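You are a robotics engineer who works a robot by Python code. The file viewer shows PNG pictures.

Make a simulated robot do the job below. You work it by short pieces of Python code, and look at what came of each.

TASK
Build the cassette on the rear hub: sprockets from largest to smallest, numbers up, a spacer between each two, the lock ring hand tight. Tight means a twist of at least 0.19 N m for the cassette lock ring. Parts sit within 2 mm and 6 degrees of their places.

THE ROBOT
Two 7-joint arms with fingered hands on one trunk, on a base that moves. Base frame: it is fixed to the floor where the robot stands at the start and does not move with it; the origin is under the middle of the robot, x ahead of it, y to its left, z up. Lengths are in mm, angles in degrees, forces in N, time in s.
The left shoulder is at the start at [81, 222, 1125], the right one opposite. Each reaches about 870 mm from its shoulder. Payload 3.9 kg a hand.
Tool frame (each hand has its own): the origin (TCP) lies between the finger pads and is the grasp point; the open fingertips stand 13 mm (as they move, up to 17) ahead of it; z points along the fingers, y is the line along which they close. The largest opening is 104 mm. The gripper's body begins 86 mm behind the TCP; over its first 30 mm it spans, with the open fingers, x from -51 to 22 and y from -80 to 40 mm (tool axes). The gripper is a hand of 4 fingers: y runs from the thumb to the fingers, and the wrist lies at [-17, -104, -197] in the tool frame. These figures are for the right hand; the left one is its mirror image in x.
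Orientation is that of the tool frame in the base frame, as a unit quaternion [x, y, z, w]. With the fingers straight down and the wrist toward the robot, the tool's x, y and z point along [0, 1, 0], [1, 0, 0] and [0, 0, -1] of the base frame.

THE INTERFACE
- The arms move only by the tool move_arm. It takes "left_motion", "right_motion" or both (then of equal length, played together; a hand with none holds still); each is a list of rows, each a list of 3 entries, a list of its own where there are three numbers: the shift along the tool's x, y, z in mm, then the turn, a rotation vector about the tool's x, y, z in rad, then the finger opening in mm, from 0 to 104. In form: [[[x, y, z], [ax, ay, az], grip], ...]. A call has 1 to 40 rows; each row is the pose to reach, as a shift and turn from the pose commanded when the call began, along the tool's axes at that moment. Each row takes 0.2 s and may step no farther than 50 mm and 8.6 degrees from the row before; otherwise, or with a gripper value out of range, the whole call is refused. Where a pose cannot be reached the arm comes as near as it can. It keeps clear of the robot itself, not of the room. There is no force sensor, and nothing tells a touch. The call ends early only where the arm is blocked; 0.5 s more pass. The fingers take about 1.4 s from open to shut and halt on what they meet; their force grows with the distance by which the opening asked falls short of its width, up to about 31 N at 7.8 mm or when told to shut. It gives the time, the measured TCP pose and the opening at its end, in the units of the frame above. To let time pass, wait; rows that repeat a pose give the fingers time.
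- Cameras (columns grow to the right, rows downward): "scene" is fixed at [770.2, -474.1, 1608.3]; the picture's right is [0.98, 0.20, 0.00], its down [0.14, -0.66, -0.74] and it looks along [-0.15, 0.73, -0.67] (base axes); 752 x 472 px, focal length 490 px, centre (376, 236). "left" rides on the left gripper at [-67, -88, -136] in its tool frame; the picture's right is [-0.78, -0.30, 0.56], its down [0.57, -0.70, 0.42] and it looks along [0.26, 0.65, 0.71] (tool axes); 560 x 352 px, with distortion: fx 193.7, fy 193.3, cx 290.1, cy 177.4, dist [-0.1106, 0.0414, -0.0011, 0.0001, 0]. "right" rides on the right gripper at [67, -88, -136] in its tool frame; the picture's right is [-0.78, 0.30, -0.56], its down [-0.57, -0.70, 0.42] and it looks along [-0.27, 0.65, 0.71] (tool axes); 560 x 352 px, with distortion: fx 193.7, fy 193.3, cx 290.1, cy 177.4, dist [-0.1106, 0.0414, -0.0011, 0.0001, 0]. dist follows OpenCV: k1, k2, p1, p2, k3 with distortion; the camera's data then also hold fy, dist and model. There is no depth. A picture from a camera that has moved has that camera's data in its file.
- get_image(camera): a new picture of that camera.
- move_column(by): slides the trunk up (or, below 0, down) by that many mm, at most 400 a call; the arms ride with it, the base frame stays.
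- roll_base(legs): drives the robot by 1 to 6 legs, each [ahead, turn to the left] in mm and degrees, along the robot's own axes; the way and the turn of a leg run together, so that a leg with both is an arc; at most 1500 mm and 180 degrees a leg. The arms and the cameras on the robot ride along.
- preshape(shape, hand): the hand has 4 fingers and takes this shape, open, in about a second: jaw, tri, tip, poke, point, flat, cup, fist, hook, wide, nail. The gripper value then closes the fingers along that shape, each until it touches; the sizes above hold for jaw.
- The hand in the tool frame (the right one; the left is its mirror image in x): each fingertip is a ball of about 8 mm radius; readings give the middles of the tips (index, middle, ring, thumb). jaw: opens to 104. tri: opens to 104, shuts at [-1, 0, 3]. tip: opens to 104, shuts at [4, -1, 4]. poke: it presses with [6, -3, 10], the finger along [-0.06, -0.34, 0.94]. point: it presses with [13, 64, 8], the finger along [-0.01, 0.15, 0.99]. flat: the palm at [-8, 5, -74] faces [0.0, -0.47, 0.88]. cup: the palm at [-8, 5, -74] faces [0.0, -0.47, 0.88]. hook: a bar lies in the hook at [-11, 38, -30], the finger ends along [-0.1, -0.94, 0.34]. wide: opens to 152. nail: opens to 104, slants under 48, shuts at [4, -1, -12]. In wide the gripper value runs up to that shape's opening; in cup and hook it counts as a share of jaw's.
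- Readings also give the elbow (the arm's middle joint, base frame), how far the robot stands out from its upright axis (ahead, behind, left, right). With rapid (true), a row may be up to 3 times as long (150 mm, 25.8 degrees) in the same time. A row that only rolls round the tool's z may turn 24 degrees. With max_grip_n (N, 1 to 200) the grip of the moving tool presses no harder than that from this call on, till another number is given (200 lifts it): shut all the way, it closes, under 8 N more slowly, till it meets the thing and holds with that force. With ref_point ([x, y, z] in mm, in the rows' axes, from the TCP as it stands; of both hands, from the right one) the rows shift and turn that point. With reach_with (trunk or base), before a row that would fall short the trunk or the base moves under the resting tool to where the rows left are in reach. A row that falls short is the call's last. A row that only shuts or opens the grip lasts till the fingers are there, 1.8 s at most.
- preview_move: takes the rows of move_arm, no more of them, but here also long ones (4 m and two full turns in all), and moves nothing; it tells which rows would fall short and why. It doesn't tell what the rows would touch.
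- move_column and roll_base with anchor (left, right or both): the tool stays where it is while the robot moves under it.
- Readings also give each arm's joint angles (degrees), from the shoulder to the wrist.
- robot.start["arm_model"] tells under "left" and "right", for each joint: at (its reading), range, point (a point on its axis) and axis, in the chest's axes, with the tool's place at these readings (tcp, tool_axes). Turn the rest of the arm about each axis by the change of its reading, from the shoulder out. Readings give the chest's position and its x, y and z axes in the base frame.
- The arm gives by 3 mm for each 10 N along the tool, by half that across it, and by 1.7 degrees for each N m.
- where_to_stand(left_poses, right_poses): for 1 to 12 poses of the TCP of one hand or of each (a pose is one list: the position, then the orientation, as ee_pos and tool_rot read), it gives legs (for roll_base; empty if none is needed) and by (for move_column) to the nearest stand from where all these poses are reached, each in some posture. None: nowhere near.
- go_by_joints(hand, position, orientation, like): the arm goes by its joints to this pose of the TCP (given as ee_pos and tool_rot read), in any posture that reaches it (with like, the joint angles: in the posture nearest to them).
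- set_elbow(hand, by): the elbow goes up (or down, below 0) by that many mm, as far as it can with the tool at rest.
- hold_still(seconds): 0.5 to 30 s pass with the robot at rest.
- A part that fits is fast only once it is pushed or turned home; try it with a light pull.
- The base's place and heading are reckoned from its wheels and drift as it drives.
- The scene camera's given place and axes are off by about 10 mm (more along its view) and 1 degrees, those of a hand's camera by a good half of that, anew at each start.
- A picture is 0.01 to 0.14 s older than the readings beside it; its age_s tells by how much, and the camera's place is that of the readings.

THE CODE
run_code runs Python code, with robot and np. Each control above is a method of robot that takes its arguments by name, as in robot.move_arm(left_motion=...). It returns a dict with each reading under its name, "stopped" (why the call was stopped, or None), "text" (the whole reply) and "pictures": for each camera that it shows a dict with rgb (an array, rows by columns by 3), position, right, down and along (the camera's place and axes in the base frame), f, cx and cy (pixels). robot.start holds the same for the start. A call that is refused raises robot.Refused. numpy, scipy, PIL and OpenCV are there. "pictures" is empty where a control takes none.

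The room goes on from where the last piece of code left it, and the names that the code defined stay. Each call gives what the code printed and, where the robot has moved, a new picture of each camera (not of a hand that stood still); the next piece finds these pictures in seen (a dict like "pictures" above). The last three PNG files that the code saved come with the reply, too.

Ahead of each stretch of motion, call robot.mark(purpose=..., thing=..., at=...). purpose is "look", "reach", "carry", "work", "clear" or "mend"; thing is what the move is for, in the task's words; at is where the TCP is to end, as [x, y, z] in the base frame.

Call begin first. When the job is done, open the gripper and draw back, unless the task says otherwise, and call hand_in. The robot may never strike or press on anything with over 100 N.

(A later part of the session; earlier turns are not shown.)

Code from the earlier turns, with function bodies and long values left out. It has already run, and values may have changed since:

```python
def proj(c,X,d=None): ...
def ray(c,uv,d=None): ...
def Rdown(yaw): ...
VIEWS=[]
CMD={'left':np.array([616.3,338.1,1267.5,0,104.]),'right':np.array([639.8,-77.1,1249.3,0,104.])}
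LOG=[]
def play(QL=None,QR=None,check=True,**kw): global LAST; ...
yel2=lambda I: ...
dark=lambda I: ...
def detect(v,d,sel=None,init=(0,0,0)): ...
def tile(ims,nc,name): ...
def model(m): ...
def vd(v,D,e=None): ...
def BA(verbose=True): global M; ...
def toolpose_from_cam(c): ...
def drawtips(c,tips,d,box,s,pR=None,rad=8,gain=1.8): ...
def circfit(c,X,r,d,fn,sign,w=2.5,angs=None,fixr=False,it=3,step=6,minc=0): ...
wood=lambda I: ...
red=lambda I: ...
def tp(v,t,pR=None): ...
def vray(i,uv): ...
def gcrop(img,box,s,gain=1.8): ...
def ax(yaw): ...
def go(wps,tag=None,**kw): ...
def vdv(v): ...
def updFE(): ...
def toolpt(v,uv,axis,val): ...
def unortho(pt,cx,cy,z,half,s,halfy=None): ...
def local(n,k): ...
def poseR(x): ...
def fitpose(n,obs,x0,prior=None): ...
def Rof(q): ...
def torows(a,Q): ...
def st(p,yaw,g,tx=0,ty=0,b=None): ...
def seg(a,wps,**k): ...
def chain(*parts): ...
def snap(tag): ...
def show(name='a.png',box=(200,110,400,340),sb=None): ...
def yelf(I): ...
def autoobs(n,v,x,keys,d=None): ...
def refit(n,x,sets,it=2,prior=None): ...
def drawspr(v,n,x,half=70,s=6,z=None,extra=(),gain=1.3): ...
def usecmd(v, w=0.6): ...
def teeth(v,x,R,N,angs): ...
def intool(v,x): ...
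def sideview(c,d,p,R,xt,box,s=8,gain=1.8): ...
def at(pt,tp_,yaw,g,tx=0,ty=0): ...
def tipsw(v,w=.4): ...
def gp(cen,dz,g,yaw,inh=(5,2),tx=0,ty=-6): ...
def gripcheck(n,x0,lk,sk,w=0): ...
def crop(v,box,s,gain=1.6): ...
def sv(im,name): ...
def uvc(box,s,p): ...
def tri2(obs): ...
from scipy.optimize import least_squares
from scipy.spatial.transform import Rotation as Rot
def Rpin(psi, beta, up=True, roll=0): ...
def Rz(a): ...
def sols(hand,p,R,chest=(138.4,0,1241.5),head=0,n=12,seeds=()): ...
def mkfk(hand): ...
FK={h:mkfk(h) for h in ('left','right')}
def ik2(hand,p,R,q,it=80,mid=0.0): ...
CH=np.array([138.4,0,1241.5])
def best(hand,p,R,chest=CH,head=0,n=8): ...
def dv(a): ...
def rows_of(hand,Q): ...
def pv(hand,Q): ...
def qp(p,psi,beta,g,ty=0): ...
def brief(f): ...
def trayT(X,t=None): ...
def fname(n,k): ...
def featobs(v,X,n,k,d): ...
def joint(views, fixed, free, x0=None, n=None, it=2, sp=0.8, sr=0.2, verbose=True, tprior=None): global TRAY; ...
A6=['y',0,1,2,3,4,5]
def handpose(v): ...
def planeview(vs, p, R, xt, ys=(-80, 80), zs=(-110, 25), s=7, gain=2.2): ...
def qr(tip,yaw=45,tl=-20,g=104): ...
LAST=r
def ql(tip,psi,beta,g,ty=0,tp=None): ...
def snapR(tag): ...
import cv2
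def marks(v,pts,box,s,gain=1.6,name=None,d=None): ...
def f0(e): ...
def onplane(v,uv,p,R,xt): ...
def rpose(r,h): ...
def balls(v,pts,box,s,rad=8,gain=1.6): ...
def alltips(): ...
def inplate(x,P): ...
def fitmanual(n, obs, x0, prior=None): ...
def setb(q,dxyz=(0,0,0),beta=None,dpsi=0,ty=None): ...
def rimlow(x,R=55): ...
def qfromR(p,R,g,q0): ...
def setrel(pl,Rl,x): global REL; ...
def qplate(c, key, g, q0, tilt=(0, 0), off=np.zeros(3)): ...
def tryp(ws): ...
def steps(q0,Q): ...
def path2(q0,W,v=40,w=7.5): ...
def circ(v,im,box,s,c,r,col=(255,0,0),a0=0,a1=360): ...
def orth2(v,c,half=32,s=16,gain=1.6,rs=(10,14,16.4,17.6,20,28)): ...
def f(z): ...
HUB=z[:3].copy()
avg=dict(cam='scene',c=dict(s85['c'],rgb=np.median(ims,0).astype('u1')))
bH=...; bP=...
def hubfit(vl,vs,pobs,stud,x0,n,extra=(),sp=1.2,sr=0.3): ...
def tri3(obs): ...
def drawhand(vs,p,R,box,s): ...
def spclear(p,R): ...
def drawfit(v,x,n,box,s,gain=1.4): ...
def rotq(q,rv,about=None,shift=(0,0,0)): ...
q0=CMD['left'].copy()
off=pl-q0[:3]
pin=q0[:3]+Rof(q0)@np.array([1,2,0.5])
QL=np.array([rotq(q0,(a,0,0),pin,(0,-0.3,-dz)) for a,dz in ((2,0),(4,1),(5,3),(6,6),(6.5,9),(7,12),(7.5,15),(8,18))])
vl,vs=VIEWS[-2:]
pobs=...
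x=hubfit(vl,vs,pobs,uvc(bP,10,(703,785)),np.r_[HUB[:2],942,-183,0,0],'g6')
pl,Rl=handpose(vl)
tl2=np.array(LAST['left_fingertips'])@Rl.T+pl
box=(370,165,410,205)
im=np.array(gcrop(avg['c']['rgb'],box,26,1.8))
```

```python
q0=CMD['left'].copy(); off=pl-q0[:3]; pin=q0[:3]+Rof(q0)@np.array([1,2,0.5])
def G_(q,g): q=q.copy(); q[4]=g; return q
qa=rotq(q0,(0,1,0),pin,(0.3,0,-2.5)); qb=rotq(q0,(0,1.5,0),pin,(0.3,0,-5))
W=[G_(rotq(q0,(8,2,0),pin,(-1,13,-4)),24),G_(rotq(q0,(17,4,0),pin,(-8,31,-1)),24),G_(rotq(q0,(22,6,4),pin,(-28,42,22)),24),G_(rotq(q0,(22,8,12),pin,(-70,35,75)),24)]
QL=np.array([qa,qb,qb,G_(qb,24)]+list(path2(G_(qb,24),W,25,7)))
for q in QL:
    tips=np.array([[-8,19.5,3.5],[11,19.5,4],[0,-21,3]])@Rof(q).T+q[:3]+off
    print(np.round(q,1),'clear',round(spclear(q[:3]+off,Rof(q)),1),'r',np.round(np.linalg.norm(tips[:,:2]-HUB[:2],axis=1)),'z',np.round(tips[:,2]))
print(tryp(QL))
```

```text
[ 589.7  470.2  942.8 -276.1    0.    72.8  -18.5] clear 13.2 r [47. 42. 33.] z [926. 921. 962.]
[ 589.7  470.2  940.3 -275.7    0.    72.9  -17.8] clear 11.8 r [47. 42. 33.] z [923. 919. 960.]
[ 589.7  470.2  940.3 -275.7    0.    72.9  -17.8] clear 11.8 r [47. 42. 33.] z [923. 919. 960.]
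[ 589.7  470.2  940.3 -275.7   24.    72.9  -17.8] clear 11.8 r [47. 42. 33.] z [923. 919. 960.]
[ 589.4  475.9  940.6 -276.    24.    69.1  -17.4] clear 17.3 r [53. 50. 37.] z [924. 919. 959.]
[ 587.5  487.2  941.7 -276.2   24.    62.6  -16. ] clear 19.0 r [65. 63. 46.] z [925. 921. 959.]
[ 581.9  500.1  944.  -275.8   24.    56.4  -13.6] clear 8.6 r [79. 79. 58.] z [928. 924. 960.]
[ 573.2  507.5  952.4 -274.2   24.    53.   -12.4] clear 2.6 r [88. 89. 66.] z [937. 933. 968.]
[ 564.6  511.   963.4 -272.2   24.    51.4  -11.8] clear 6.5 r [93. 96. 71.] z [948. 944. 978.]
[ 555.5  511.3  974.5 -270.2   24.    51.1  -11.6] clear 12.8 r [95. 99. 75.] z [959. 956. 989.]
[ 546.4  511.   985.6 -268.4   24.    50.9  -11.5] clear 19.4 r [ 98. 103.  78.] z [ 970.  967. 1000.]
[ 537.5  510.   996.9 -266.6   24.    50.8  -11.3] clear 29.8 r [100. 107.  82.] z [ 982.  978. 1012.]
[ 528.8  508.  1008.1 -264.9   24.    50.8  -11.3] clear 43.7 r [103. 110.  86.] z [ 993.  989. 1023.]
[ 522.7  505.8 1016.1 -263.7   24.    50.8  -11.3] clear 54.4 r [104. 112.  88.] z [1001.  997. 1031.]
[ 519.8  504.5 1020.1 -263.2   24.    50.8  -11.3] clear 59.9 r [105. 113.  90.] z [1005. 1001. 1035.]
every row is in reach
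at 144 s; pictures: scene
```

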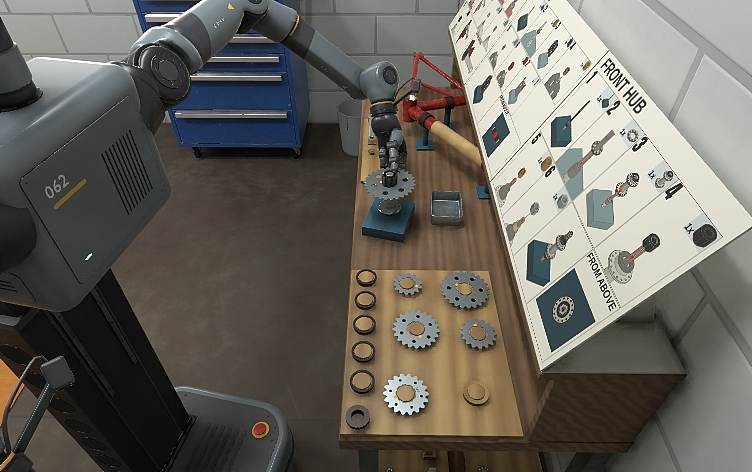

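```python
def orbit(pitch,roll,rad,dz,az):
    q=rotq(q0,(pitch,roll,0),pin,(0,rad,dz)); return G_(rotq(q,(0,0,az),np.r_[HUB[:2],0]),24)
W=[orbit(8,2,9,-4,6),orbit(15,5,22,-3,18),orbit(20,8,34,2,34),orbit(24,10,48,45,50),orbit(26,10,62,90,60)]
QL=np.array([qa,qb,qb,G_(qb,24)]+list(path2(G_(qb,24),W,28,7.5)))
for q in QL[3:]:
    tips=np.array([[-8,19.5,3.5],[11,19.5,4],[0,-21,3]])@Rof(q).T+q[:3]+off
    print(np.round(q,1),'clear',round(spclear(q[:3]+off,Rof(q)),1),'r',np.round(np.linalg.norm(tips[:,:2]-HUB[:2],axis=1)),'z',np.round(tips[:,2]))
t=tryp(QL); print(t)
if 'short' not in t and min(spclear(q[:3]+off,Rof(q)) for q in QL)>9:
    robot.mark(purpose='carry',thing='largest sprocket',at=[float(a) for a in qb[:3]])
    r=play(QL[:3])
    robot.mark(purpose='clear',thing='largest sprocket',at=[float(a) for a in QL[-1][:3]])
    r=play(QL[3:]); print(r['left_joint angles'])
    snap('clear6'); vl,vs=VIEWS[-2:]; usecmd(vl,0.6)
    sv(gcrop(vl['c']['rgb'],(140,80,440,330),4,1.3),'a.png'); sv(gcrop(vs['c']['rgb'],(355,160,425,220),16,1.4),'b.png')
```

```text
[ 589.7  470.2  940.3 -275.7   24.    72.9  -17.8] clear 11.8 r [47. 42. 33.] z [923. 919. 960.]
[ 587.3  474.5  940.8 -273.2   24.    68.7  -17.3] clear 22.0 r [52. 48. 36.] z [924. 920. 960.]
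[ 582.2  480.9  941.4 -268.3   24.    63.5  -16.1] clear 27.1 r [60. 57. 41.] z [925. 921. 959.]
[ 575.8  486.5  941.8 -262.2   24.    60.3  -14.1] clear 22.6 r [67. 65. 46.] z [925. 921. 959.]
[ 569.   489.4  942.2 -256.1   24.    58.1  -12.3] clear 18.4 r [72. 70. 50.] z [926. 922. 959.]
[ 561.5  490.8  943.3 -249.9   24.    56.2  -10.8] clear 23.6 r [76. 74. 53.] z [927. 924. 960.]
[ 553.5  491.7  945.1 -243.8   24.    54.7   -9.6] clear 35.2 r [81. 79. 57.] z [929. 926. 961.]
[ 544.9  491.9  948.5 -237.7   24.    53.2   -8.4] clear 49.4 r [86. 84. 61.] z [932. 930. 964.]
[ 535.9  490.6  961.  -231.5   24.    51.8   -7.3] clear 65.0 r [90. 89. 65.] z [945. 943. 976.]
[ 526.   488.5  980.3 -225.4   24.    50.4   -6.5] clear 85.5 r [96. 95. 70.] z [964. 962. 995.]
[ 514.3  485.9 1002.8 -219.3   24.    49.1   -6.2] clear 112.2 r [103. 102.  76.] z [ 987.  985. 1017.]
[ 504.6  483.4 1023.8 -214.9   24.    48.2   -6.2] clear 136.2 r [110. 109.  83.] z [1008. 1006. 1038.]
[ 499.6  482.  1034.9 -212.8   24.    47.8   -6.2] clear 148.9 r [113. 113.  86.] z [1019. 1017. 1049.]
every row is in reach
t 145.5 stopped None cmd [ 589.74  470.16  940.27 -275.69    0.     72.88  -17.79] d [-1.44 -0.06 -0.57] yaw 54.46 tilt [  7.51 -54.88] grip 5.1
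t 149.4 stopped None cmd [ 499.59  481.98 1034.94 -212.81   24.     47.82   -6.2 ] d [-2.59 -1.68 -1.64] yaw 143.52 tilt [ 38.66 -18.57] grip 25.7
[28.5, 146.4, -73.6, 122.7, -40.4, 36.9, -62.9]
views 98 99 cam-cmd [-2.38 -1.97 -1.35] rot err [0.35 0.03 0.09] tips [[-8.1, 19.7, 5.1], [11.5, 19.2, 4.1], [30.3, -6.6, -54.5], [0.2, -21.4, 2.7]]
at 149 s; pictures: scene, left, a.png, b.png
```

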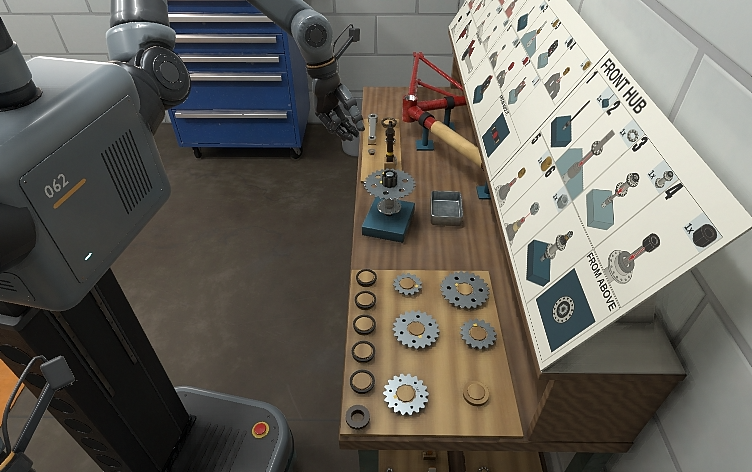

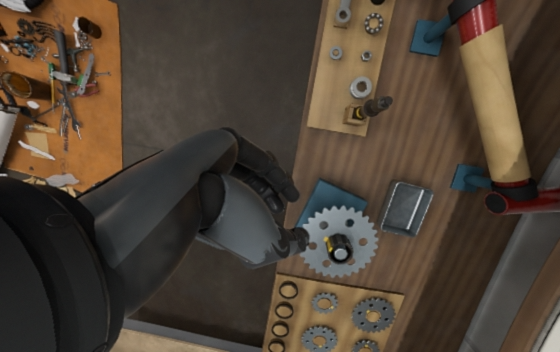

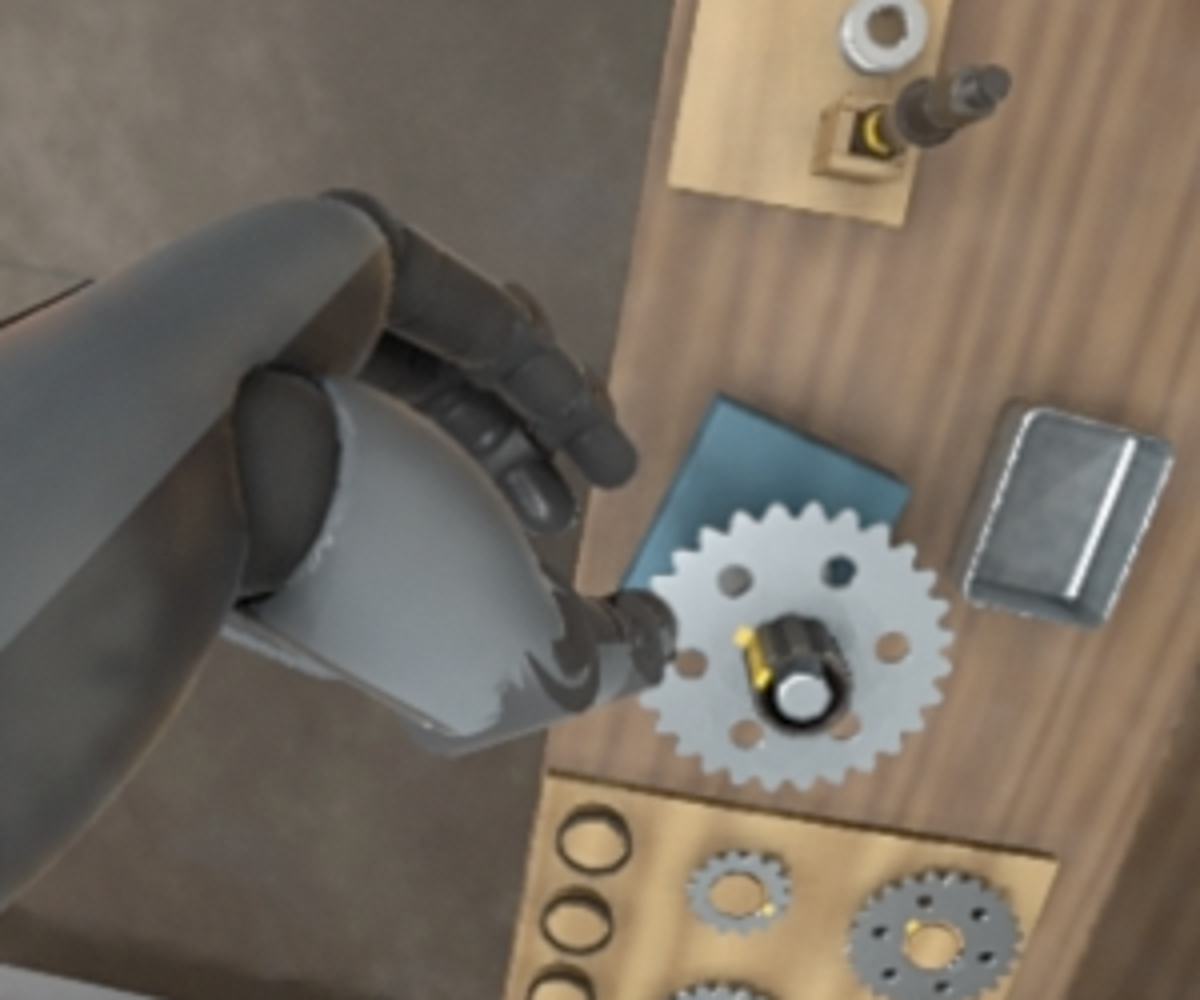

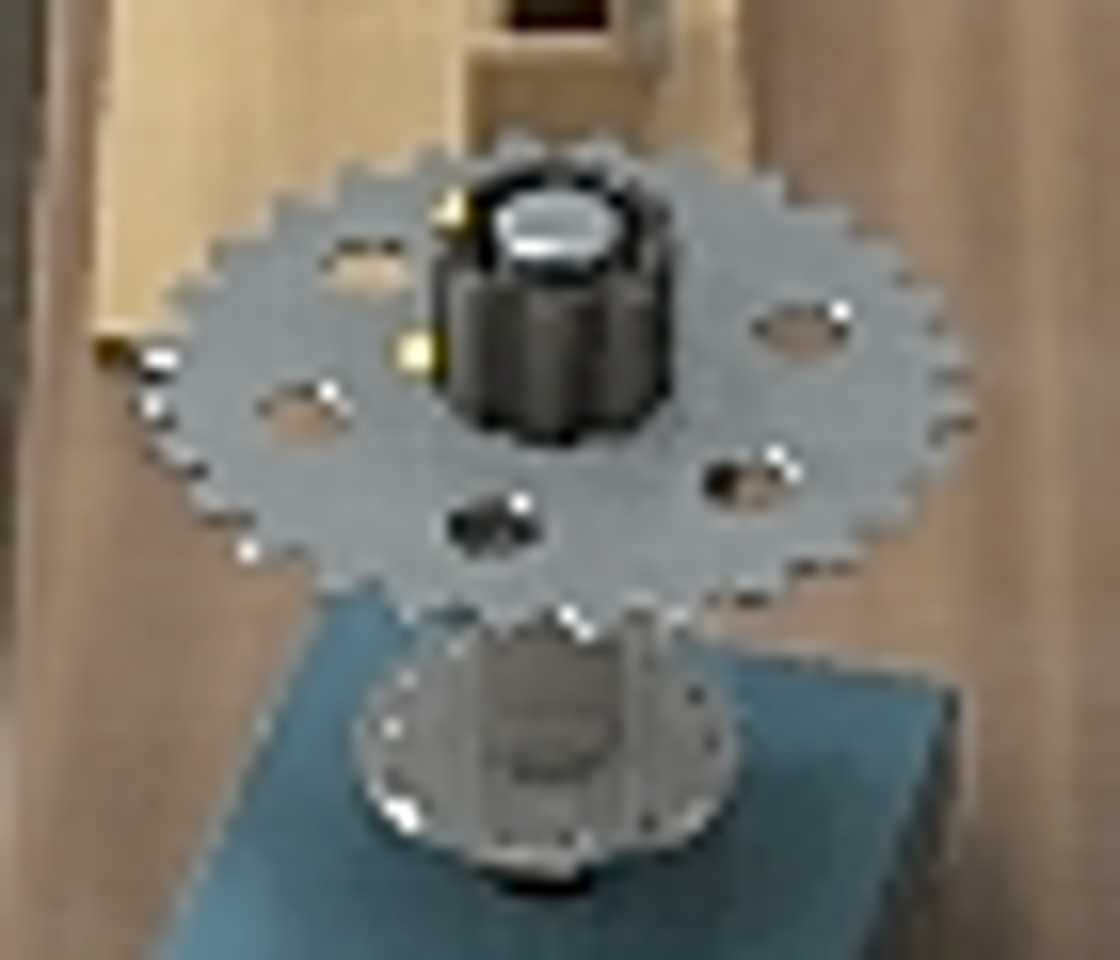

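```python
bH2=(355,160,425,220); bQ=(295,198,385,285)
sv(gcrop(vl['c']['rgb'],bQ,12,1.2),'a.png')
sv(gcrop(vs['c']['rgb'],(335,262,425,442),6,1.3),'b.png')
pobs=[(vl,k,uvc((140,80),4,p)) for k,p in ((5,(734,579)),(4,(838,571)),(3,(892,646)),(1,(747,735)),(0,(691,662)))]+[(vs,k,uvc(bH2,16,p)) for k,p in ((5,(366,266)),(0,(302,413)),(1,(494,527)),(2,(748,486)),(3,(803,330)),('y',(418,352)))]
x=hubfit(vl,vs,pobs,uvc((140,80),4,(803,697)),np.r_[HUB[:2],938,-183,0,0],'g6')
```

```text
plate [ 587.1   429.31  939.52 -181.93   -0.17   -0.14] sd [0.19 0.25 0.26 0.33 0.57 0.5 ] 
 view err [ 1.12  0.28 -0.34  0.03  0.2  -0.14] res [ 0.4  0.9  0.2 -0.5  0.2 -0.1 -0.8 -1.4 -0.6  1.1  0.7  0.5  0.6  0.4 -0.2 -0.6 -0.5 -1.2 -0.6  0.3  0.9  0.3  0.4  0.   0.9  0.2 -0.3  0.1  0.7 -0.5]
at 149 s; pictures: a.png, b.png
```

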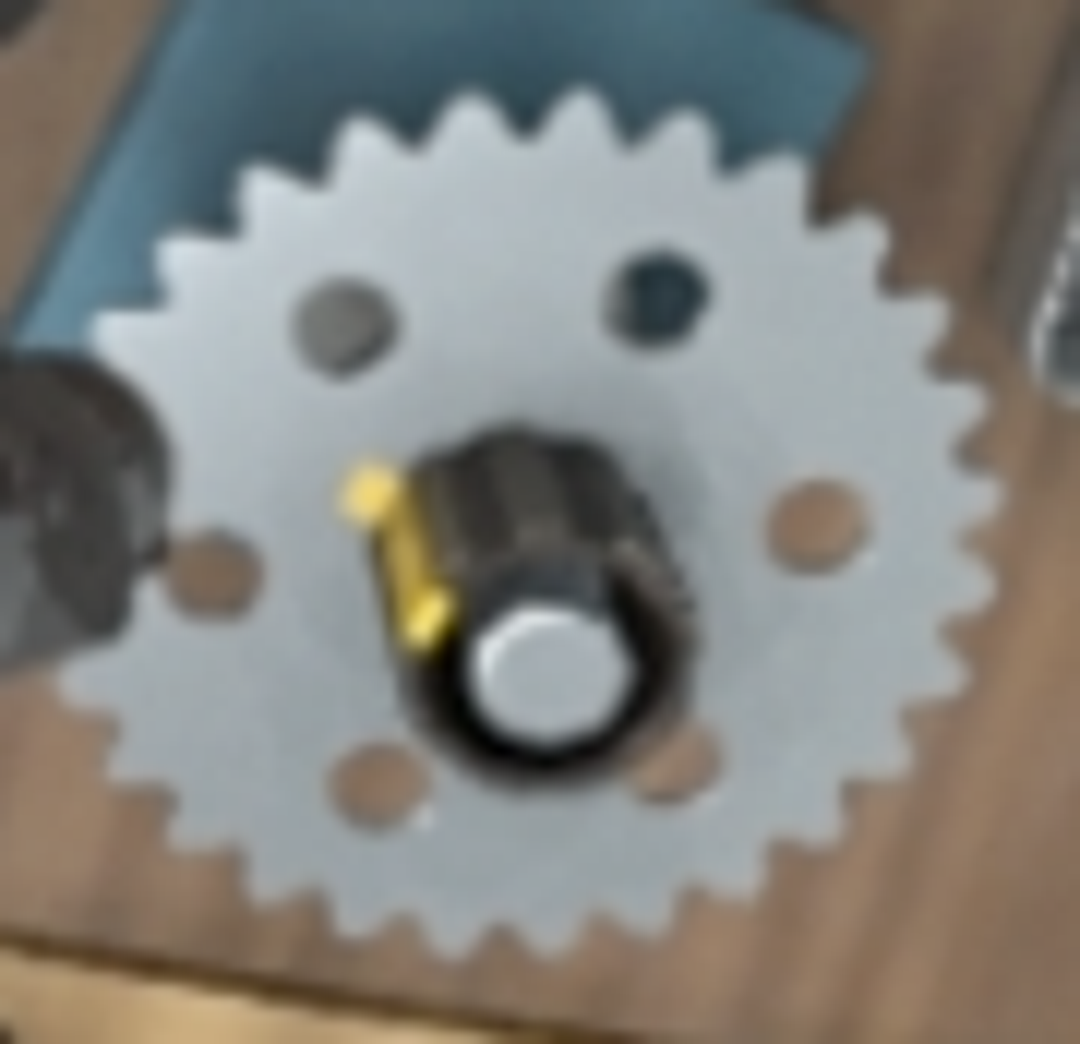

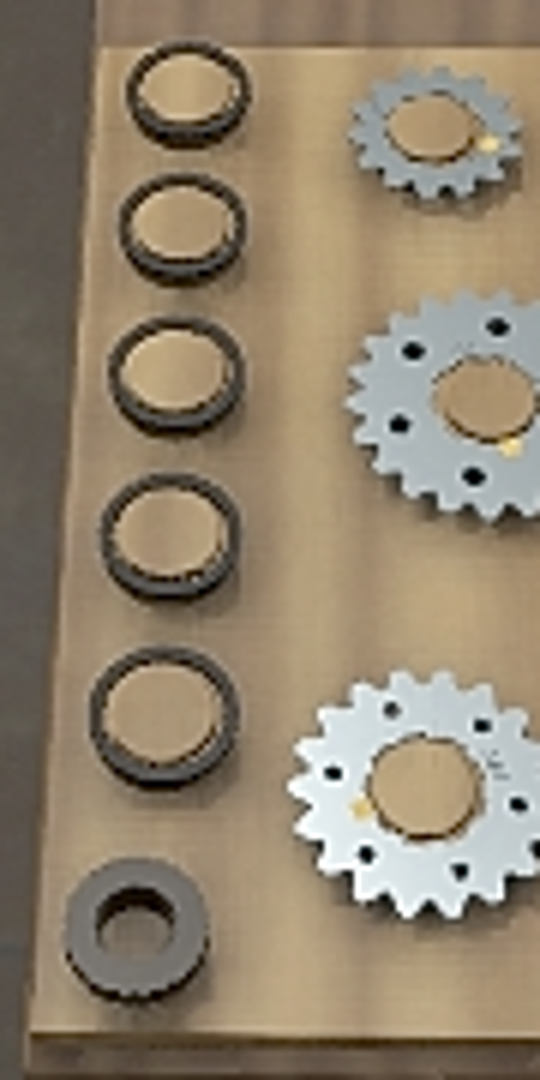

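```python
HUB=np.array([587.2,428.95,964.6]); X6H=x.copy()
qa=np.array(LAST['left_joint angles'])
qt=np.array([565,250,985,-15,24,0,0.])
for seed in ([15,45,-25,115,60,-80,45],[20,70,-40,120,60,-70,45],[25,90,-55,120,55,-55,45]):
    qb,err,mg,pts=ik2('left',qt[:3]-CH,Rof(qt),seed)
    print(np.round(qb),round(err,2),round(mg))
    for s_ in np.linspace(0,1,7):
        t,R_,pts,_=FK['left'](qa+(qb-qa)*s_); cam=t+R_@np.array([-67,-88,-136.])
        print('    tcp',np.round(t+CH),'wrist',np.round(pts[5]+CH),'elbow',np.round(pts[3]+CH),'cam',np.round(cam+CH))
print([ (np.round(c[0][:4]),c[1]['left_joint angles']) for c in LOG[:3]])
```

```text
[-15.  61.  -4. 142.  40. -71.  32.] 57.79 2
    tcp [ 496.  481. 1039.] wrist [ 411.  489. 1246.] elbow [ 149.  411. 1454.] cam [ 485.  548. 1201.]
    tcp [ 597.  392. 1027.] wrist [ 462.  430. 1201.] elbow [ 193.  455. 1416.] cam [ 529.  494. 1153.]
    tcp [ 655.  326. 1029.] wrist [ 489.  371. 1171.] elbow [ 224.  488. 1361.] cam [ 537.  433. 1101.]
    tcp [ 679.  295. 1027.] wrist [ 500.  325. 1157.] elbow [ 238.  507. 1295.] cam [ 522.  364. 1063.]
    tcp [ 671.  287. 1011.] wrist [ 502.  299. 1157.] elbow [ 234.  512. 1225.] cam [ 500.  296. 1052.]
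    tcp [633. 287. 986.] wrist [ 496.  297. 1162.] elbow [ 212.  501. 1158.] cam [ 485.  246. 1071.]
    tcp [573. 283. 963.] wrist [ 483.  315. 1165.] elbow [ 177.  475. 1100.] cam [ 481.  230. 1103.]
[-41. 107.  15. 142.  40. -37.  65.] 38.81 2
    tcp [ 496.  481. 1039.] wrist [ 411.  489. 1246.] elbow [ 149.  411. 1454.] cam [ 485.  548. 1201.]
    tcp [ 569.  422. 1033.] wrist [ 454.  441. 1224.] elbow [ 190.  429. 1446.] cam [ 510.  512. 1172.]
    tcp [ 611.  367. 1023.] wrist [ 479.  394. 1201.] elbow [ 221.  447. 1426.] cam [ 508.  462. 1127.]
    tcp [ 627.  324. 1010.] wrist [ 490.  354. 1184.] elbow [ 241.  465. 1399.] cam [ 488.  397. 1088.]
    tcp [624. 296. 998.] wrist [ 492.  325. 1176.] elbow [ 247.  480. 1370.] cam [ 468.  322. 1074.]
    tcp [606. 279. 988.] wrist [ 488.  310. 1175.] elbow [ 240.  493. 1342.] cam [ 463.  259. 1088.]
    tcp [580. 274. 985.] wrist [ 479.  308. 1181.] elbow [ 221.  502. 1318.] cam [ 478.  224. 1118.]
[  0. 117. -29. 142.  34. -30.  76.] 70.91 2
    tcp [ 496.  481. 1039.] wrist [ 411.  489. 1246.] elbow [ 149.  411. 1454.] cam [ 485.  548. 1201.]
    tcp [ 559.  445. 1044.] wrist [ 441.  456. 1233.] elbow [ 171.  426. 1446.] cam [ 492.  531. 1181.]
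    tcp [ 599.  414. 1044.] wrist [ 462.  424. 1221.] elbow [ 190.  440. 1434.] cam [ 483.  496. 1147.]
    tcp [ 617.  386. 1036.] wrist [ 477.  394. 1209.] elbow [ 206.  453. 1419.] cam [ 469.  437. 1114.]
    tcp [ 619.  357. 1021.] wrist [ 485.  366. 1199.] elbow [ 219.  466. 1402.] cam [ 462.  364. 1097.]
    tcp [ 610.  325. 1004.] wrist [ 488.  342. 1191.] elbow [ 229.  477. 1382.] cam [ 468.  291. 1101.]
    tcp [593. 293. 990.] wrist [ 487.  320. 1184.] elbow [ 234.  487. 1361.] cam [ 489.  238. 1120.]
[(array([815.,   8., 890., -15.]), [50.8, 25.0, -57.8, 78.8, 29.5, -61.1, 47.7]), (array([825.,   9., 847., -15.]), [49.6, 21.8, -59.4, 70.7, 27.8, -54.7, 46.9]), (array([825.,   9., 845., -15.]), [49.6, 21.6, -59.5, 70.3, 27.7, -54.4, 47.0])]
at 149 s; pictures: none, as the robot has not moved
```

```python
HP=np.array([[0,0,12],[11,54,-29],[-8,54,-29],[43,42,-32],[43,40,-76],[-20,40,-76],[0,-30,0],[0,-45,-50],[-67,-88,-136],[17,-104,-197.]])
def hubclear(p,R):
    P=HP@R.T+p; rr=np.linalg.norm(P[:,:2]-HUB[:2],axis=1)
    return min(np.hypot(np.maximum(rr-18,0),np.maximum(P[:,2]-965,0)).min(),np.hypot(np.maximum(rr-59,0),np.maximum(P[:,2]-945,0)).min())
qt=np.array([592,232,905,-15,24,0,0.])
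for seed in ([10,35,-15,125,60,-85,40],[15,55,-30,125,55,-70,45],[20,75,-45,125,50,-55,50]):
    qb,err,mg,pts=ik2('left',qt[:3]-CH,Rof(qt),seed)
    print(np.round(qb),round(err,2),round(mg))
    for s_ in np.linspace(0,1,7):
        t,R_,pts,_=FK['left'](qa+(qb-qa)*s_)
        print('    tcp',np.round(t+CH),'wrist',np.round(pts[5]+CH),'elbow',np.round(pts[3]+CH),'hub clear',round(hubclear(t+CH,R_)))
```

```text
[-10.  48. -18. 135.  25. -68.  27.] 0.0 9
    tcp [ 496.  481. 1039.] wrist [ 411.  489. 1246.] elbow [ 149.  411. 1454.] hub clear 94
    tcp [ 590.  394. 1011.] wrist [ 460.  434. 1187.] elbow [ 195.  462. 1407.] hub clear 28
    tcp [648. 322. 999.] wrist [ 487.  375. 1144.] elbow [ 228.  496. 1339.] hub clear 54
    tcp [676. 282. 989.] wrist [ 498.  323. 1118.] elbow [ 244.  511. 1260.] hub clear 86
    tcp [673. 264. 967.] wrist [ 502.  287. 1108.] elbow [ 240.  505. 1178.] hub clear 101
    tcp [644. 251. 935.] wrist [ 501.  271. 1106.] elbow [ 220.  477. 1102.] hub clear 103
    tcp [592. 232. 905.] wrist [ 495.  275. 1102.] elbow [ 188.  431. 1039.] hub clear 117
[ -5.  67. -26. 136.  28. -57.  43.] 0.0 8
    tcp [ 496.  481. 1039.] wrist [ 411.  489. 1246.] elbow [ 149.  411. 1454.] hub clear 94
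    tcp [ 580.  413. 1017.] wrist [ 453.  444. 1198.] elbow [ 188.  453. 1418.] hub clear 36
    tcp [ 632.  357. 1002.] wrist [ 479.  396. 1159.] elbow [ 218.  485. 1368.] hub clear 36
    tcp [656. 319. 983.] wrist [ 492.  351. 1131.] elbow [ 236.  505. 1308.] hub clear 74
    tcp [655. 290. 957.] wrist [ 498.  314. 1114.] elbow [ 242.  512. 1243.] hub clear 68
    tcp [631. 263. 928.] wrist [ 498.  288. 1106.] elbow [ 234.  505. 1177.] hub clear 88
    tcp [592. 232. 905.] wrist [ 495.  275. 1102.] elbow [ 215.  485. 1116.] hub clear 117
[  7.  83. -42. 136.  26. -47.  59.] 0.0 8
    tcp [ 496.  481. 1039.] wrist [ 411.  489. 1246.] elbow [ 149.  411. 1454.] hub clear 94
    tcp [ 569.  431. 1023.] wrist [ 445.  454. 1207.] elbow [ 179.  445. 1426.] hub clear 44
    tcp [ 615.  389. 1007.] wrist [ 469.  415. 1174.] elbow [ 205.  474. 1389.] hub clear 27
    tcp [637. 354. 985.] wrist [ 484.  377. 1146.] elbow [ 225.  494. 1345.] hub clear 49
    tcp [638. 319. 957.] wrist [ 493.  339. 1125.] elbow [ 240.  507. 1296.] hub clear 37
    tcp [621. 278. 928.] wrist [ 496.  305. 1111.] elbow [ 248.  511. 1244.] hub clear 72
    tcp [592. 232. 905.] wrist [ 495.  275. 1102.] elbow [ 249.  507. 1192.] hub clear 117
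at 149 s; pictures: none, as the robot has not moved
```

```python
CH2=CH+[0,0,100]
qt=np.array([580,230,915,-15,24,0,0.])
qb,err,mg,pts=ik2('left',qt[:3]-CH2,Rof(qt),[10,40,-25,115,35,-65,35]); print(np.round(qb),err,mg)
cl=[]
for s_ in np.linspace(0,1,13):
    t,R_,pts,_=FK['left'](qa+(qb-qa)*s_); cl.append(round(hubclear(t+CH2,R_)))
print(cl)
for nm,p_,yw in (('g5',(783,240,840),0),('g4',(702,120,840),25),('g3',(707,-18,840),25),('g2',(818,135,840),-25),('g1',(666,229,840),40),('lock',(637,-76,838),-20),('hub',(587,429,945),-132),('hub',(587,429,990),44)):
    o=best('left',p_,Rdown(yw),chest=CH2,n=8); o=[a for a in o if a[1][5]<0]; print(nm,yw,(round(o[0][0]),np.round(o[0][1])) if o else None)
```

```text
[-13.  48. -27. 125.  16. -53.  30.] 5.7469863568567405e-05 19.166924744249656
[184, 146, 104, 86, 90, 107, 121, 109, 96, 88, 93, 110, 115]
g5 0 (69, array([ 40.,  47., -73.,  75.,  23., -35.,  69.]))
g4 25 (35, array([ 13.,  12., -40.,  81., -17., -70.,  73.]))
g3 25 (26, array([ 29.,   3., -57.,  64., -12., -75.,  90.]))
g2 -25 (56, array([ 47.,  33., -71.,  62.,  46., -29.,  28.]))
g1 40 (40, array([  7.,  26., -38.,  92., -13., -75.,  85.]))
lock -20 (36, array([ 23.,  13., -64.,  83.,  -4., -57.,  56.]))
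hub -132 (23, array([  37.,   72.,  -53.,   78.,  114.,  -92., -125.]))
hub 44 (22, array([-12.,  23.,   3., 122.,  -3., -84.,  47.]))
at 149 s; pictures: none, as the robot has not moved
```

```python
robot.mark(purpose='reach',thing='spacer',at=[580.,229.,838.])
r=robot.move_column(by=100); print(r['stopped'],r['left_ee_pos'],r['right_ee_pos'],r['chest position'])
CMD['left'][2]+=100; CMD['right'][2]+=100; CH=CH2
r=robot.go_by_joints(hand='left',position=[float(a) for a in qt[:3]],orientation=[float(a) for a in Rot.from_matrix(Rof(qt)).as_quat()],like=[float(a) for a in qb])
LAST=r; CMD['left']=qt.copy(); print(r['text'])
snap('sp1pre'); vl,vs=VIEWS[-2:]; usecmd(vl,0.6)
sv(gcrop(vl['c']['rgb'],(180,80,460,330),4.5,1.3),'a.png')
```

```text
None [497.8, 481.4, 1133.5] [516.4, -387.4, 1178.5] [139.3, 1.4, 1333.0]
time_s: 154.5
left_ee_pos: [579.0, 230.3, 914.6]
left_tool_rot: [0.792, 0.611, 0.0, 0.001]
left_grip_width: 25.7
left_shape: tri
left_fingertips: [[-8.1, 19.7, 5.1], [11.5, 19.2, 4.1], [30.3, -6.6, -54.5], [0.2, -21.4, 2.7]]
left_joint angles: [-13.5, 47.3, -26.4, 125.7, 15.9, -54.1, 29.7]
left_elbow: [170.1, 430.0, 1131.1]
right_ee_pos: [516.3, -389.0, 1180.6]
right_tool_rot: [0.818, 0.574, 0.028, 0.036]
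right_grip_width: 0.2
right_shape: point
right_fingertips: [[13.1, 62.7, 0.0], [-11.2, -6.9, -56.7], [-30.1, -10.0, -61.4], [18.3, 29.1, -26.8]]
right_joint angles: [64.2, 146.8, -75.0, 140.4, -96.2, 36.3, -134.2]
right_elbow: [84.9, -428.5, 1495.1]
trunk travel left (down, up): [-789.0, 151.0]
robot x, y, heading: [138.5, -1.4, -0.0]
stands out: [503.0, 235.0, 506.0, 503.0]
chest position: [137.6, 0.2, 1335.9]
chest axes: [[1.0, -0.0009, 0.0], [0.0009, 1.0, 0.0001], [0.0, -0.0001, 1.0]]
views 100 101 cam-cmd [-0.68 -1.18  1.17] rot err [-0.06 -0.19 -0.2 ] tips [[-8.1, 19.7, 5.1], [11.5, 19.2, 4.1], [30.3, -6.6, -54.5], [0.2, -21.4, 2.7]]
at 155 s; pictures: scene, right, left, a.png
```

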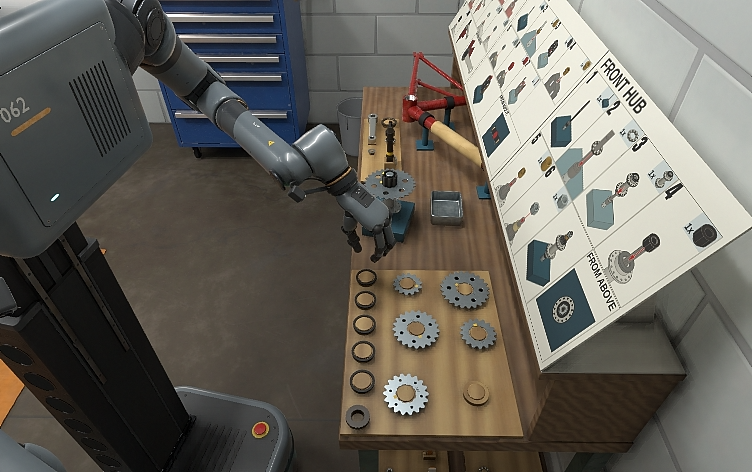

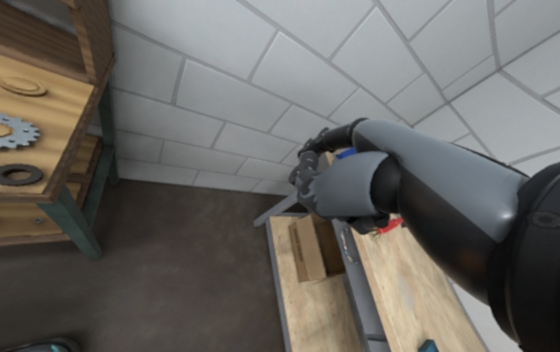

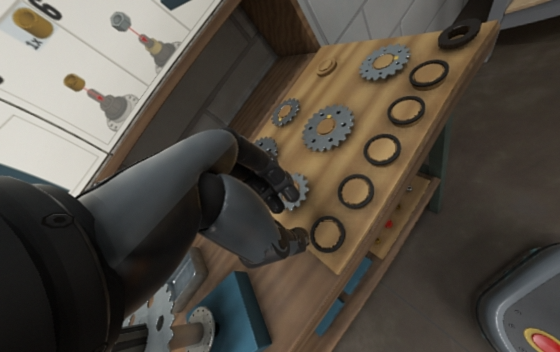

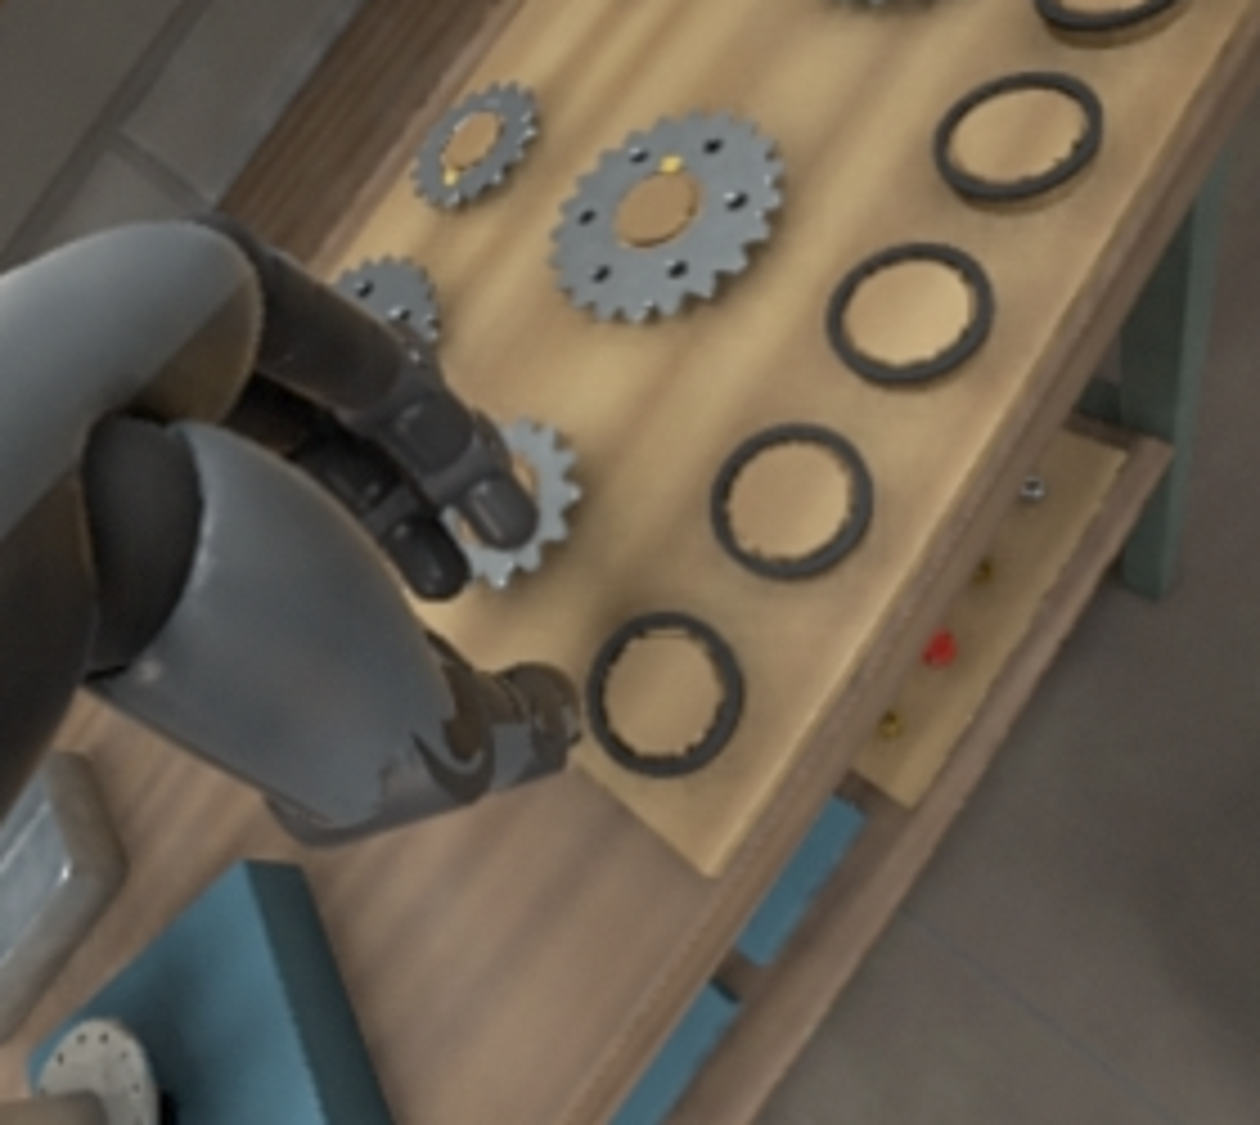

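```python
from scipy.ndimage import map_coordinates, gaussian_filter1d
def camo(v,d=None):
    o,_=ray(v['c'],np.array([100.,100]),v.get('d',vdv(v)) if d is None else d); return np.ravel(o)
def lum(v):
    if 'L' not in v: v['L']=(v['c']['rgb'].astype(float)/255)**2.2@np.array([0.5,0.4,0.1])
    return v['L']
def silpts(c,tilt,R,h,angs,o,inner=False):
    Rm=Rot.from_rotvec(np.radians([tilt[0],tilt[1],0])).as_matrix()
    n=np.array([dv(a) for a in angs])@Rm.T; top=c+R*n
    facing=np.einsum('ij,ij->i',n,o-top)>0
    low=facing^inner
    return top-np.outer(low*h,Rm[:,2]),n
def edges(v,c,tilt,R,h,angs,inner=False,w=2.2,d=None,sign=1,minc=0.0,chan=None):
    d=v.get('d',vdv(v)) if d is None else d
    P,n=silpts(c,tilt,R,h,angs,camo(v,d),inner)
    uv=proj(v['c'],P,d); t=proj(v['c'],P+0.3*np.cross([0,0,1.],n),d)-uv; t/=np.linalg.norm(t,axis=1)[:,None]
    nn=np.c_[t[:,1],-t[:,0]]; s_=np.sign(np.einsum('ij,ij->i',nn,proj(v['c'],P+0.3*n,d)-uv)); nn*=s_[:,None]*(-1 if inner else 1)
    ss=np.arange(-w-1,w+1.01,0.1); out=[]; L=np.sqrt(lum(v)) if chan is None else chan
    for a,u,m,tt in zip(angs,uv,nn,t):
        pr=np.mean([map_coordinates(L,[(u[1]+k*tt[1])+ss*m[1],(u[0]+k*tt[0])+ss*m[0]],order=3,prefilter=False,mode='nearest') for k in (-0.5,0,0.5)],0)
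        g=np.gradient(pr,0.1)*sign if sign else np.abs(np.gradient(pr,0.1)); g[:10]=-9; g[-10:]=-9; i=g.argmax()
        if i<=10 or i>=len(ss)-11 or g[i]<minc: continue
        out.append((a,u+ss[i]*m,m,g[i]))
    return out
def ringfit(sets,z0,free=(0,1,2),it=3,prior=None,w=2.2,verbose=True):
    # z=[cx,cy,ztop,tx,ty,Ro,h,Ri]; sets: (view,angs,inner[,sign[,minc]])
    z=np.array(z0,float); free=list(free)
    for k in range(it):
        E=[edges(s[0],z[:3],z[3:5],z[7] if s[2] else z[5],z[6],s[1],s[2],w=w if k==0 else 1.3,sign=s[3] if len(s)>3 else 1,minc=s[4] if len(s)>4 else 0.01) for s in sets]
        def f(p):
            zz=z.copy(); zz[free]=p; r=[]
            for s,e in zip(sets,E):
                if not e: continue
                v=s[0]; P,_=silpts(zz[:3],zz[3:5],zz[7] if s[2] else zz[5],zz[6],[a[0] for a in e],camo(v),s[2])
                r.append(np.einsum('ij,ij->i',proj(v['c'],P,v.get('d',vdv(v)))-np.array([a[1] for a in e]),np.array([a[2] for a in e]))/0.25)
            if prior is not None: r.append(((zz-np.array(z0))/prior)[free])
            return np.concatenate(r)
        s_=least_squares(f,z[free],loss='soft_l1',f_scale=1.0); z[free]=s_.x
    sd=np.sqrt(np.diag(np.linalg.pinv(s_.jac.T@s_.jac)))
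    if verbose: print('ring',z,'sd',sd,'n',[len(e) for e in E],'rms px',round(0.25*np.sqrt(np.mean(s_.fun**2)),2))
    return z
def drawring(v,z,box,s,gain=1.5,hub=False):
    im=np.array(gcrop(v['c']['rgb'],box,s,gain)); d=v.get('d',vdv(v)); A=np.linspace(0,360,91)
    def pl_(P,col):
        uv=proj(v['c'],np.array(P),d); cv2.polylines(im,[(((uv+0.5-box[:2])*s)*16).astype(np.int32)],False,col,1,cv2.LINE_AA,4)
    pl_(silpts(z[:3],z[3:5],z[5],z[6],A,camo(v))[0],(255,0,0)); pl_(silpts(z[:3],z[3:5],z[7],z[6],A,camo(v),True)[0],(255,128,0))
    if hub:
        for r_ in (8.5,14,16.2): pl_([HUB+r_*dv(a) for a in A],(0,255,0))
    return im
def boxat(v,X,half):
    u=proj(v['c'],np.array(X,float),v.get('d',vdv(v)))[0]; return (int(u[0]-half),int(u[1]-half),int(u[0]-half)+2*half,int(u[1]-half)+2*half)
joint([vl,vs],[{'g4':A6,'g3':A6,'g2':['y']},{'g5':A6,'g4':A6,'g3':A6,'g2':['y'],'g1':['y']}],None,sp=1.2,sr=0.35)
ALL=np.arange(0,360,10)
SPC={}
for i,c0 in enumerate([(578,229),(590.3,169),(603,109.5),(615,49.6),(628,-10.5)]):
    SPC[i+1]=ringfit([(vl,ALL,False),(vs,ALL,False)],[c0[0],c0[1],837,0,0,21.2,3,17.7],free=(0,1,2,5),w=3)
sv(np.hstack([drawring(vl,SPC[k],boxat(vl,SPC[k][:3],26),11) for k in (1,2,4)]),'a.png')
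sv(np.hstack([drawring(vs,SPC[k],boxat(vs,SPC[k][:3],16),18) for k in (1,2,5)]),'b.png')
```

```text
tray [-1.63  1.32 -0.13] rms 0.26 bad [(0, 'g2', 'y', array([-0.1,  1.3])), (1, 'g5', 'y', array([-0.8, -0.3])), (1, 'g4', 'y', array([0.3, 0.8]))]
 view err [-0.87 -0.11 -0.75  0.03  0.04  0.09]
ring [579.31 230.03 838.6    0.     0.    21.88   3.    17.7 ] sd [0.11 0.1  0.24 0.06] n [36, 32] rms px 0.31
ring [591.59 169.87 838.13   0.     0.    22.06   3.    17.7 ] sd [0.12 0.09 0.22 0.07] n [36, 36] rms px 0.37
ring [603.91 109.77 838.16   0.     0.    22.12   3.    17.7 ] sd [0.11 0.1  0.17 0.07] n [33, 36] rms px 0.33
ring [616.4   49.62 838.7    0.     0.    21.95   3.    17.7 ] sd [0.1  0.1  0.14 0.07] n [34, 35] rms px 0.29
ring [628.76 -10.37 838.84   0.     0.    21.91   3.    17.7 ] sd [0.09 0.1  0.11 0.06] n [35, 36] rms px 0.2
at 155 s; pictures: a.png, b.png
```

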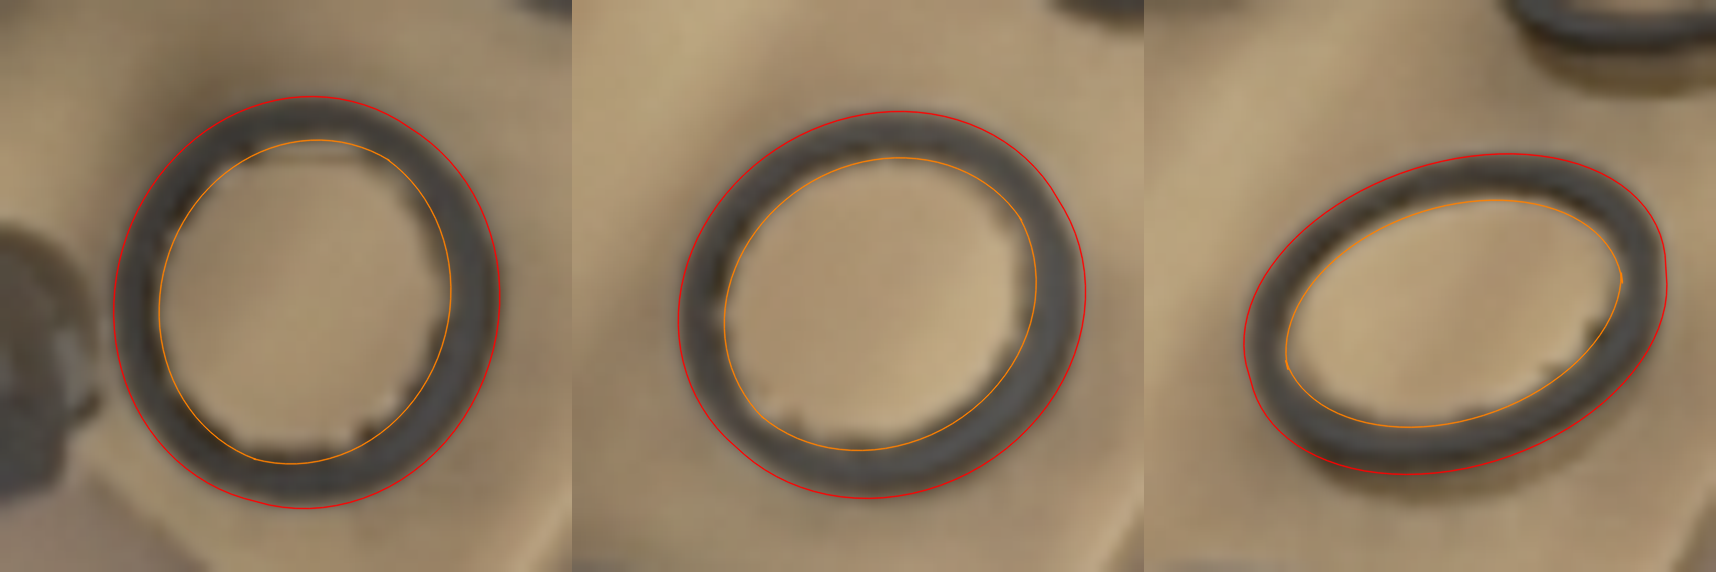

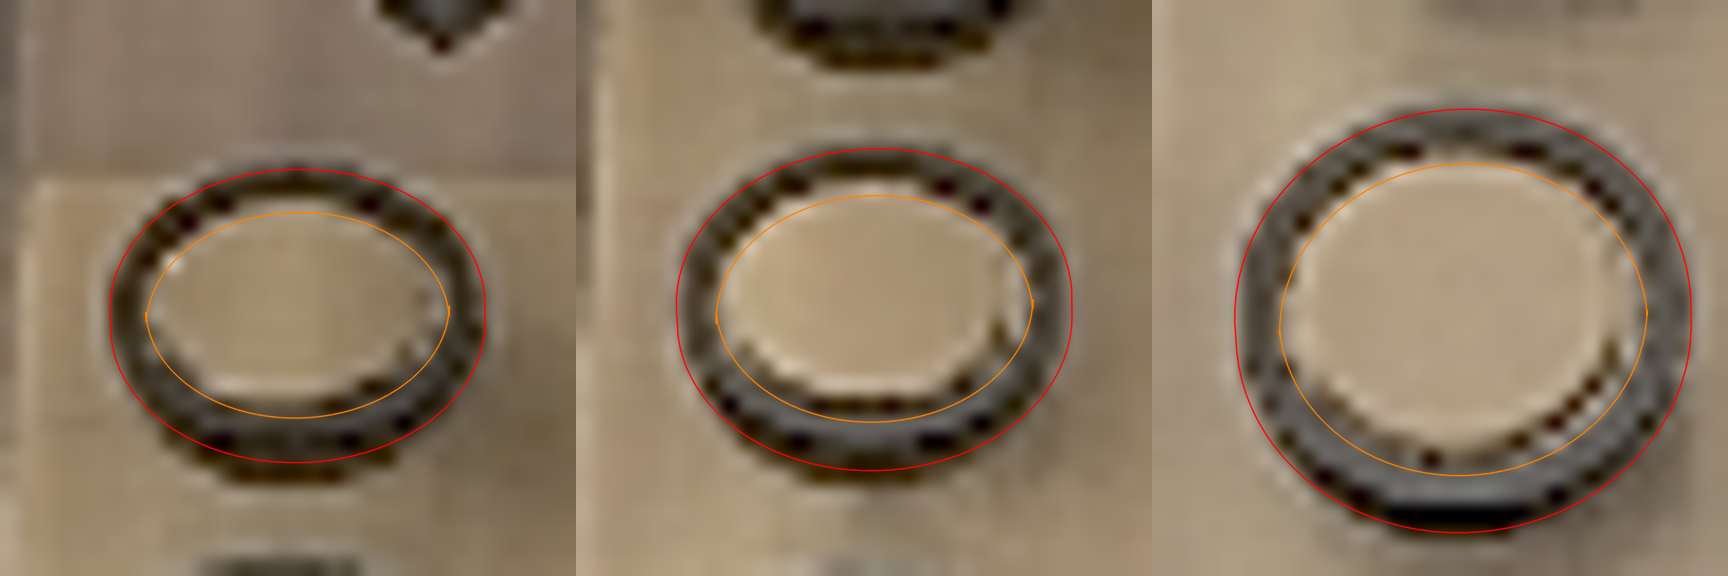

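```python
pl,Rl=handpose(vl); off=pl-CMD['left'][:3]; print('true-cmd',off)
def qgrab(c,yaw,g,inh,ztcp,off,tx=0,ty=0):
    q=np.array([0,0,0,yaw,g,tx,ty],float); xh,yh=ax(yaw); p=np.array(c[:3],float)-inh[0]*xh-inh[1]*yh; p[2]=ztcp; q[:3]=p-off; return q
off=np.r_[off[:2]*0.7+0.3*np.array([-1,-0.3]),0.2]
qg=qgrab(SPC[1],-15,58,(1.0,0.6),842.0,off,tx=0.5)
q1=qg.copy(); q1[2]+=22
QL=path2(G_(CMD['left'],58),[q1,qg],20,7); QL[:,4]=58
QL=np.array(list(QL)+[qg,G_(qg,0),G_(qg,0)]); print(np.round(QL,1))
robot.mark(purpose='reach',thing='spacer',at=[float(a) for a in qg[:3]])
r=play(QL,max_grip_n=5)
snap('sp1grip'); vl,vs=VIEWS[-2:]; usecmd(vl,0.6)
sv(gcrop(vl['c']['rgb'],(240,150,350,260),10,1.6),'a.png'); sv(gcrop(vs['c']['rgb'],(335,240,405,310),15,1.6),'b.png')
```

```text
true-cmd [-1.06 -0.02  0.86]
[[579.9 229.8 908.1 -15.   58.    0.1   0. ]
 [579.7 229.6 894.4 -15.   58.    0.3   0. ]
 [579.6 229.4 877.3 -15.   58.    0.5   0. ]
 [579.5 229.3 860.2 -15.   58.    0.5   0. ]
 [579.5 229.3 847.9 -15.   58.    0.5   0. ]
 [579.5 229.3 841.8 -15.   58.    0.5   0. ]
 [579.5 229.3 841.8 -15.   58.    0.5   0. ]
 [579.5 229.3 841.8 -15.    0.    0.5   0. ]
 [579.5 229.3 841.8 -15.    0.    0.5   0. ]]
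t 157.4 stopped None cmd [579.52 229.32 841.8  -15.     0.     0.5    0.  ] d [-0.32 -0.42  0.3 ] yaw -14.95 tilt [-0.62  0.25] grip 38.2
views 102 103 cam-cmd [-0.2   0.19  0.89] rot err [ 0.03  0.17 -0.14] tips [[-9.3, 24.6, 4.3], [10.7, 20.6, 5.0], [30.3, -6.6, -54.5], [0.4, -33.8, 2.9]]
at 157 s; pictures: scene, left, a.png, b.png
```

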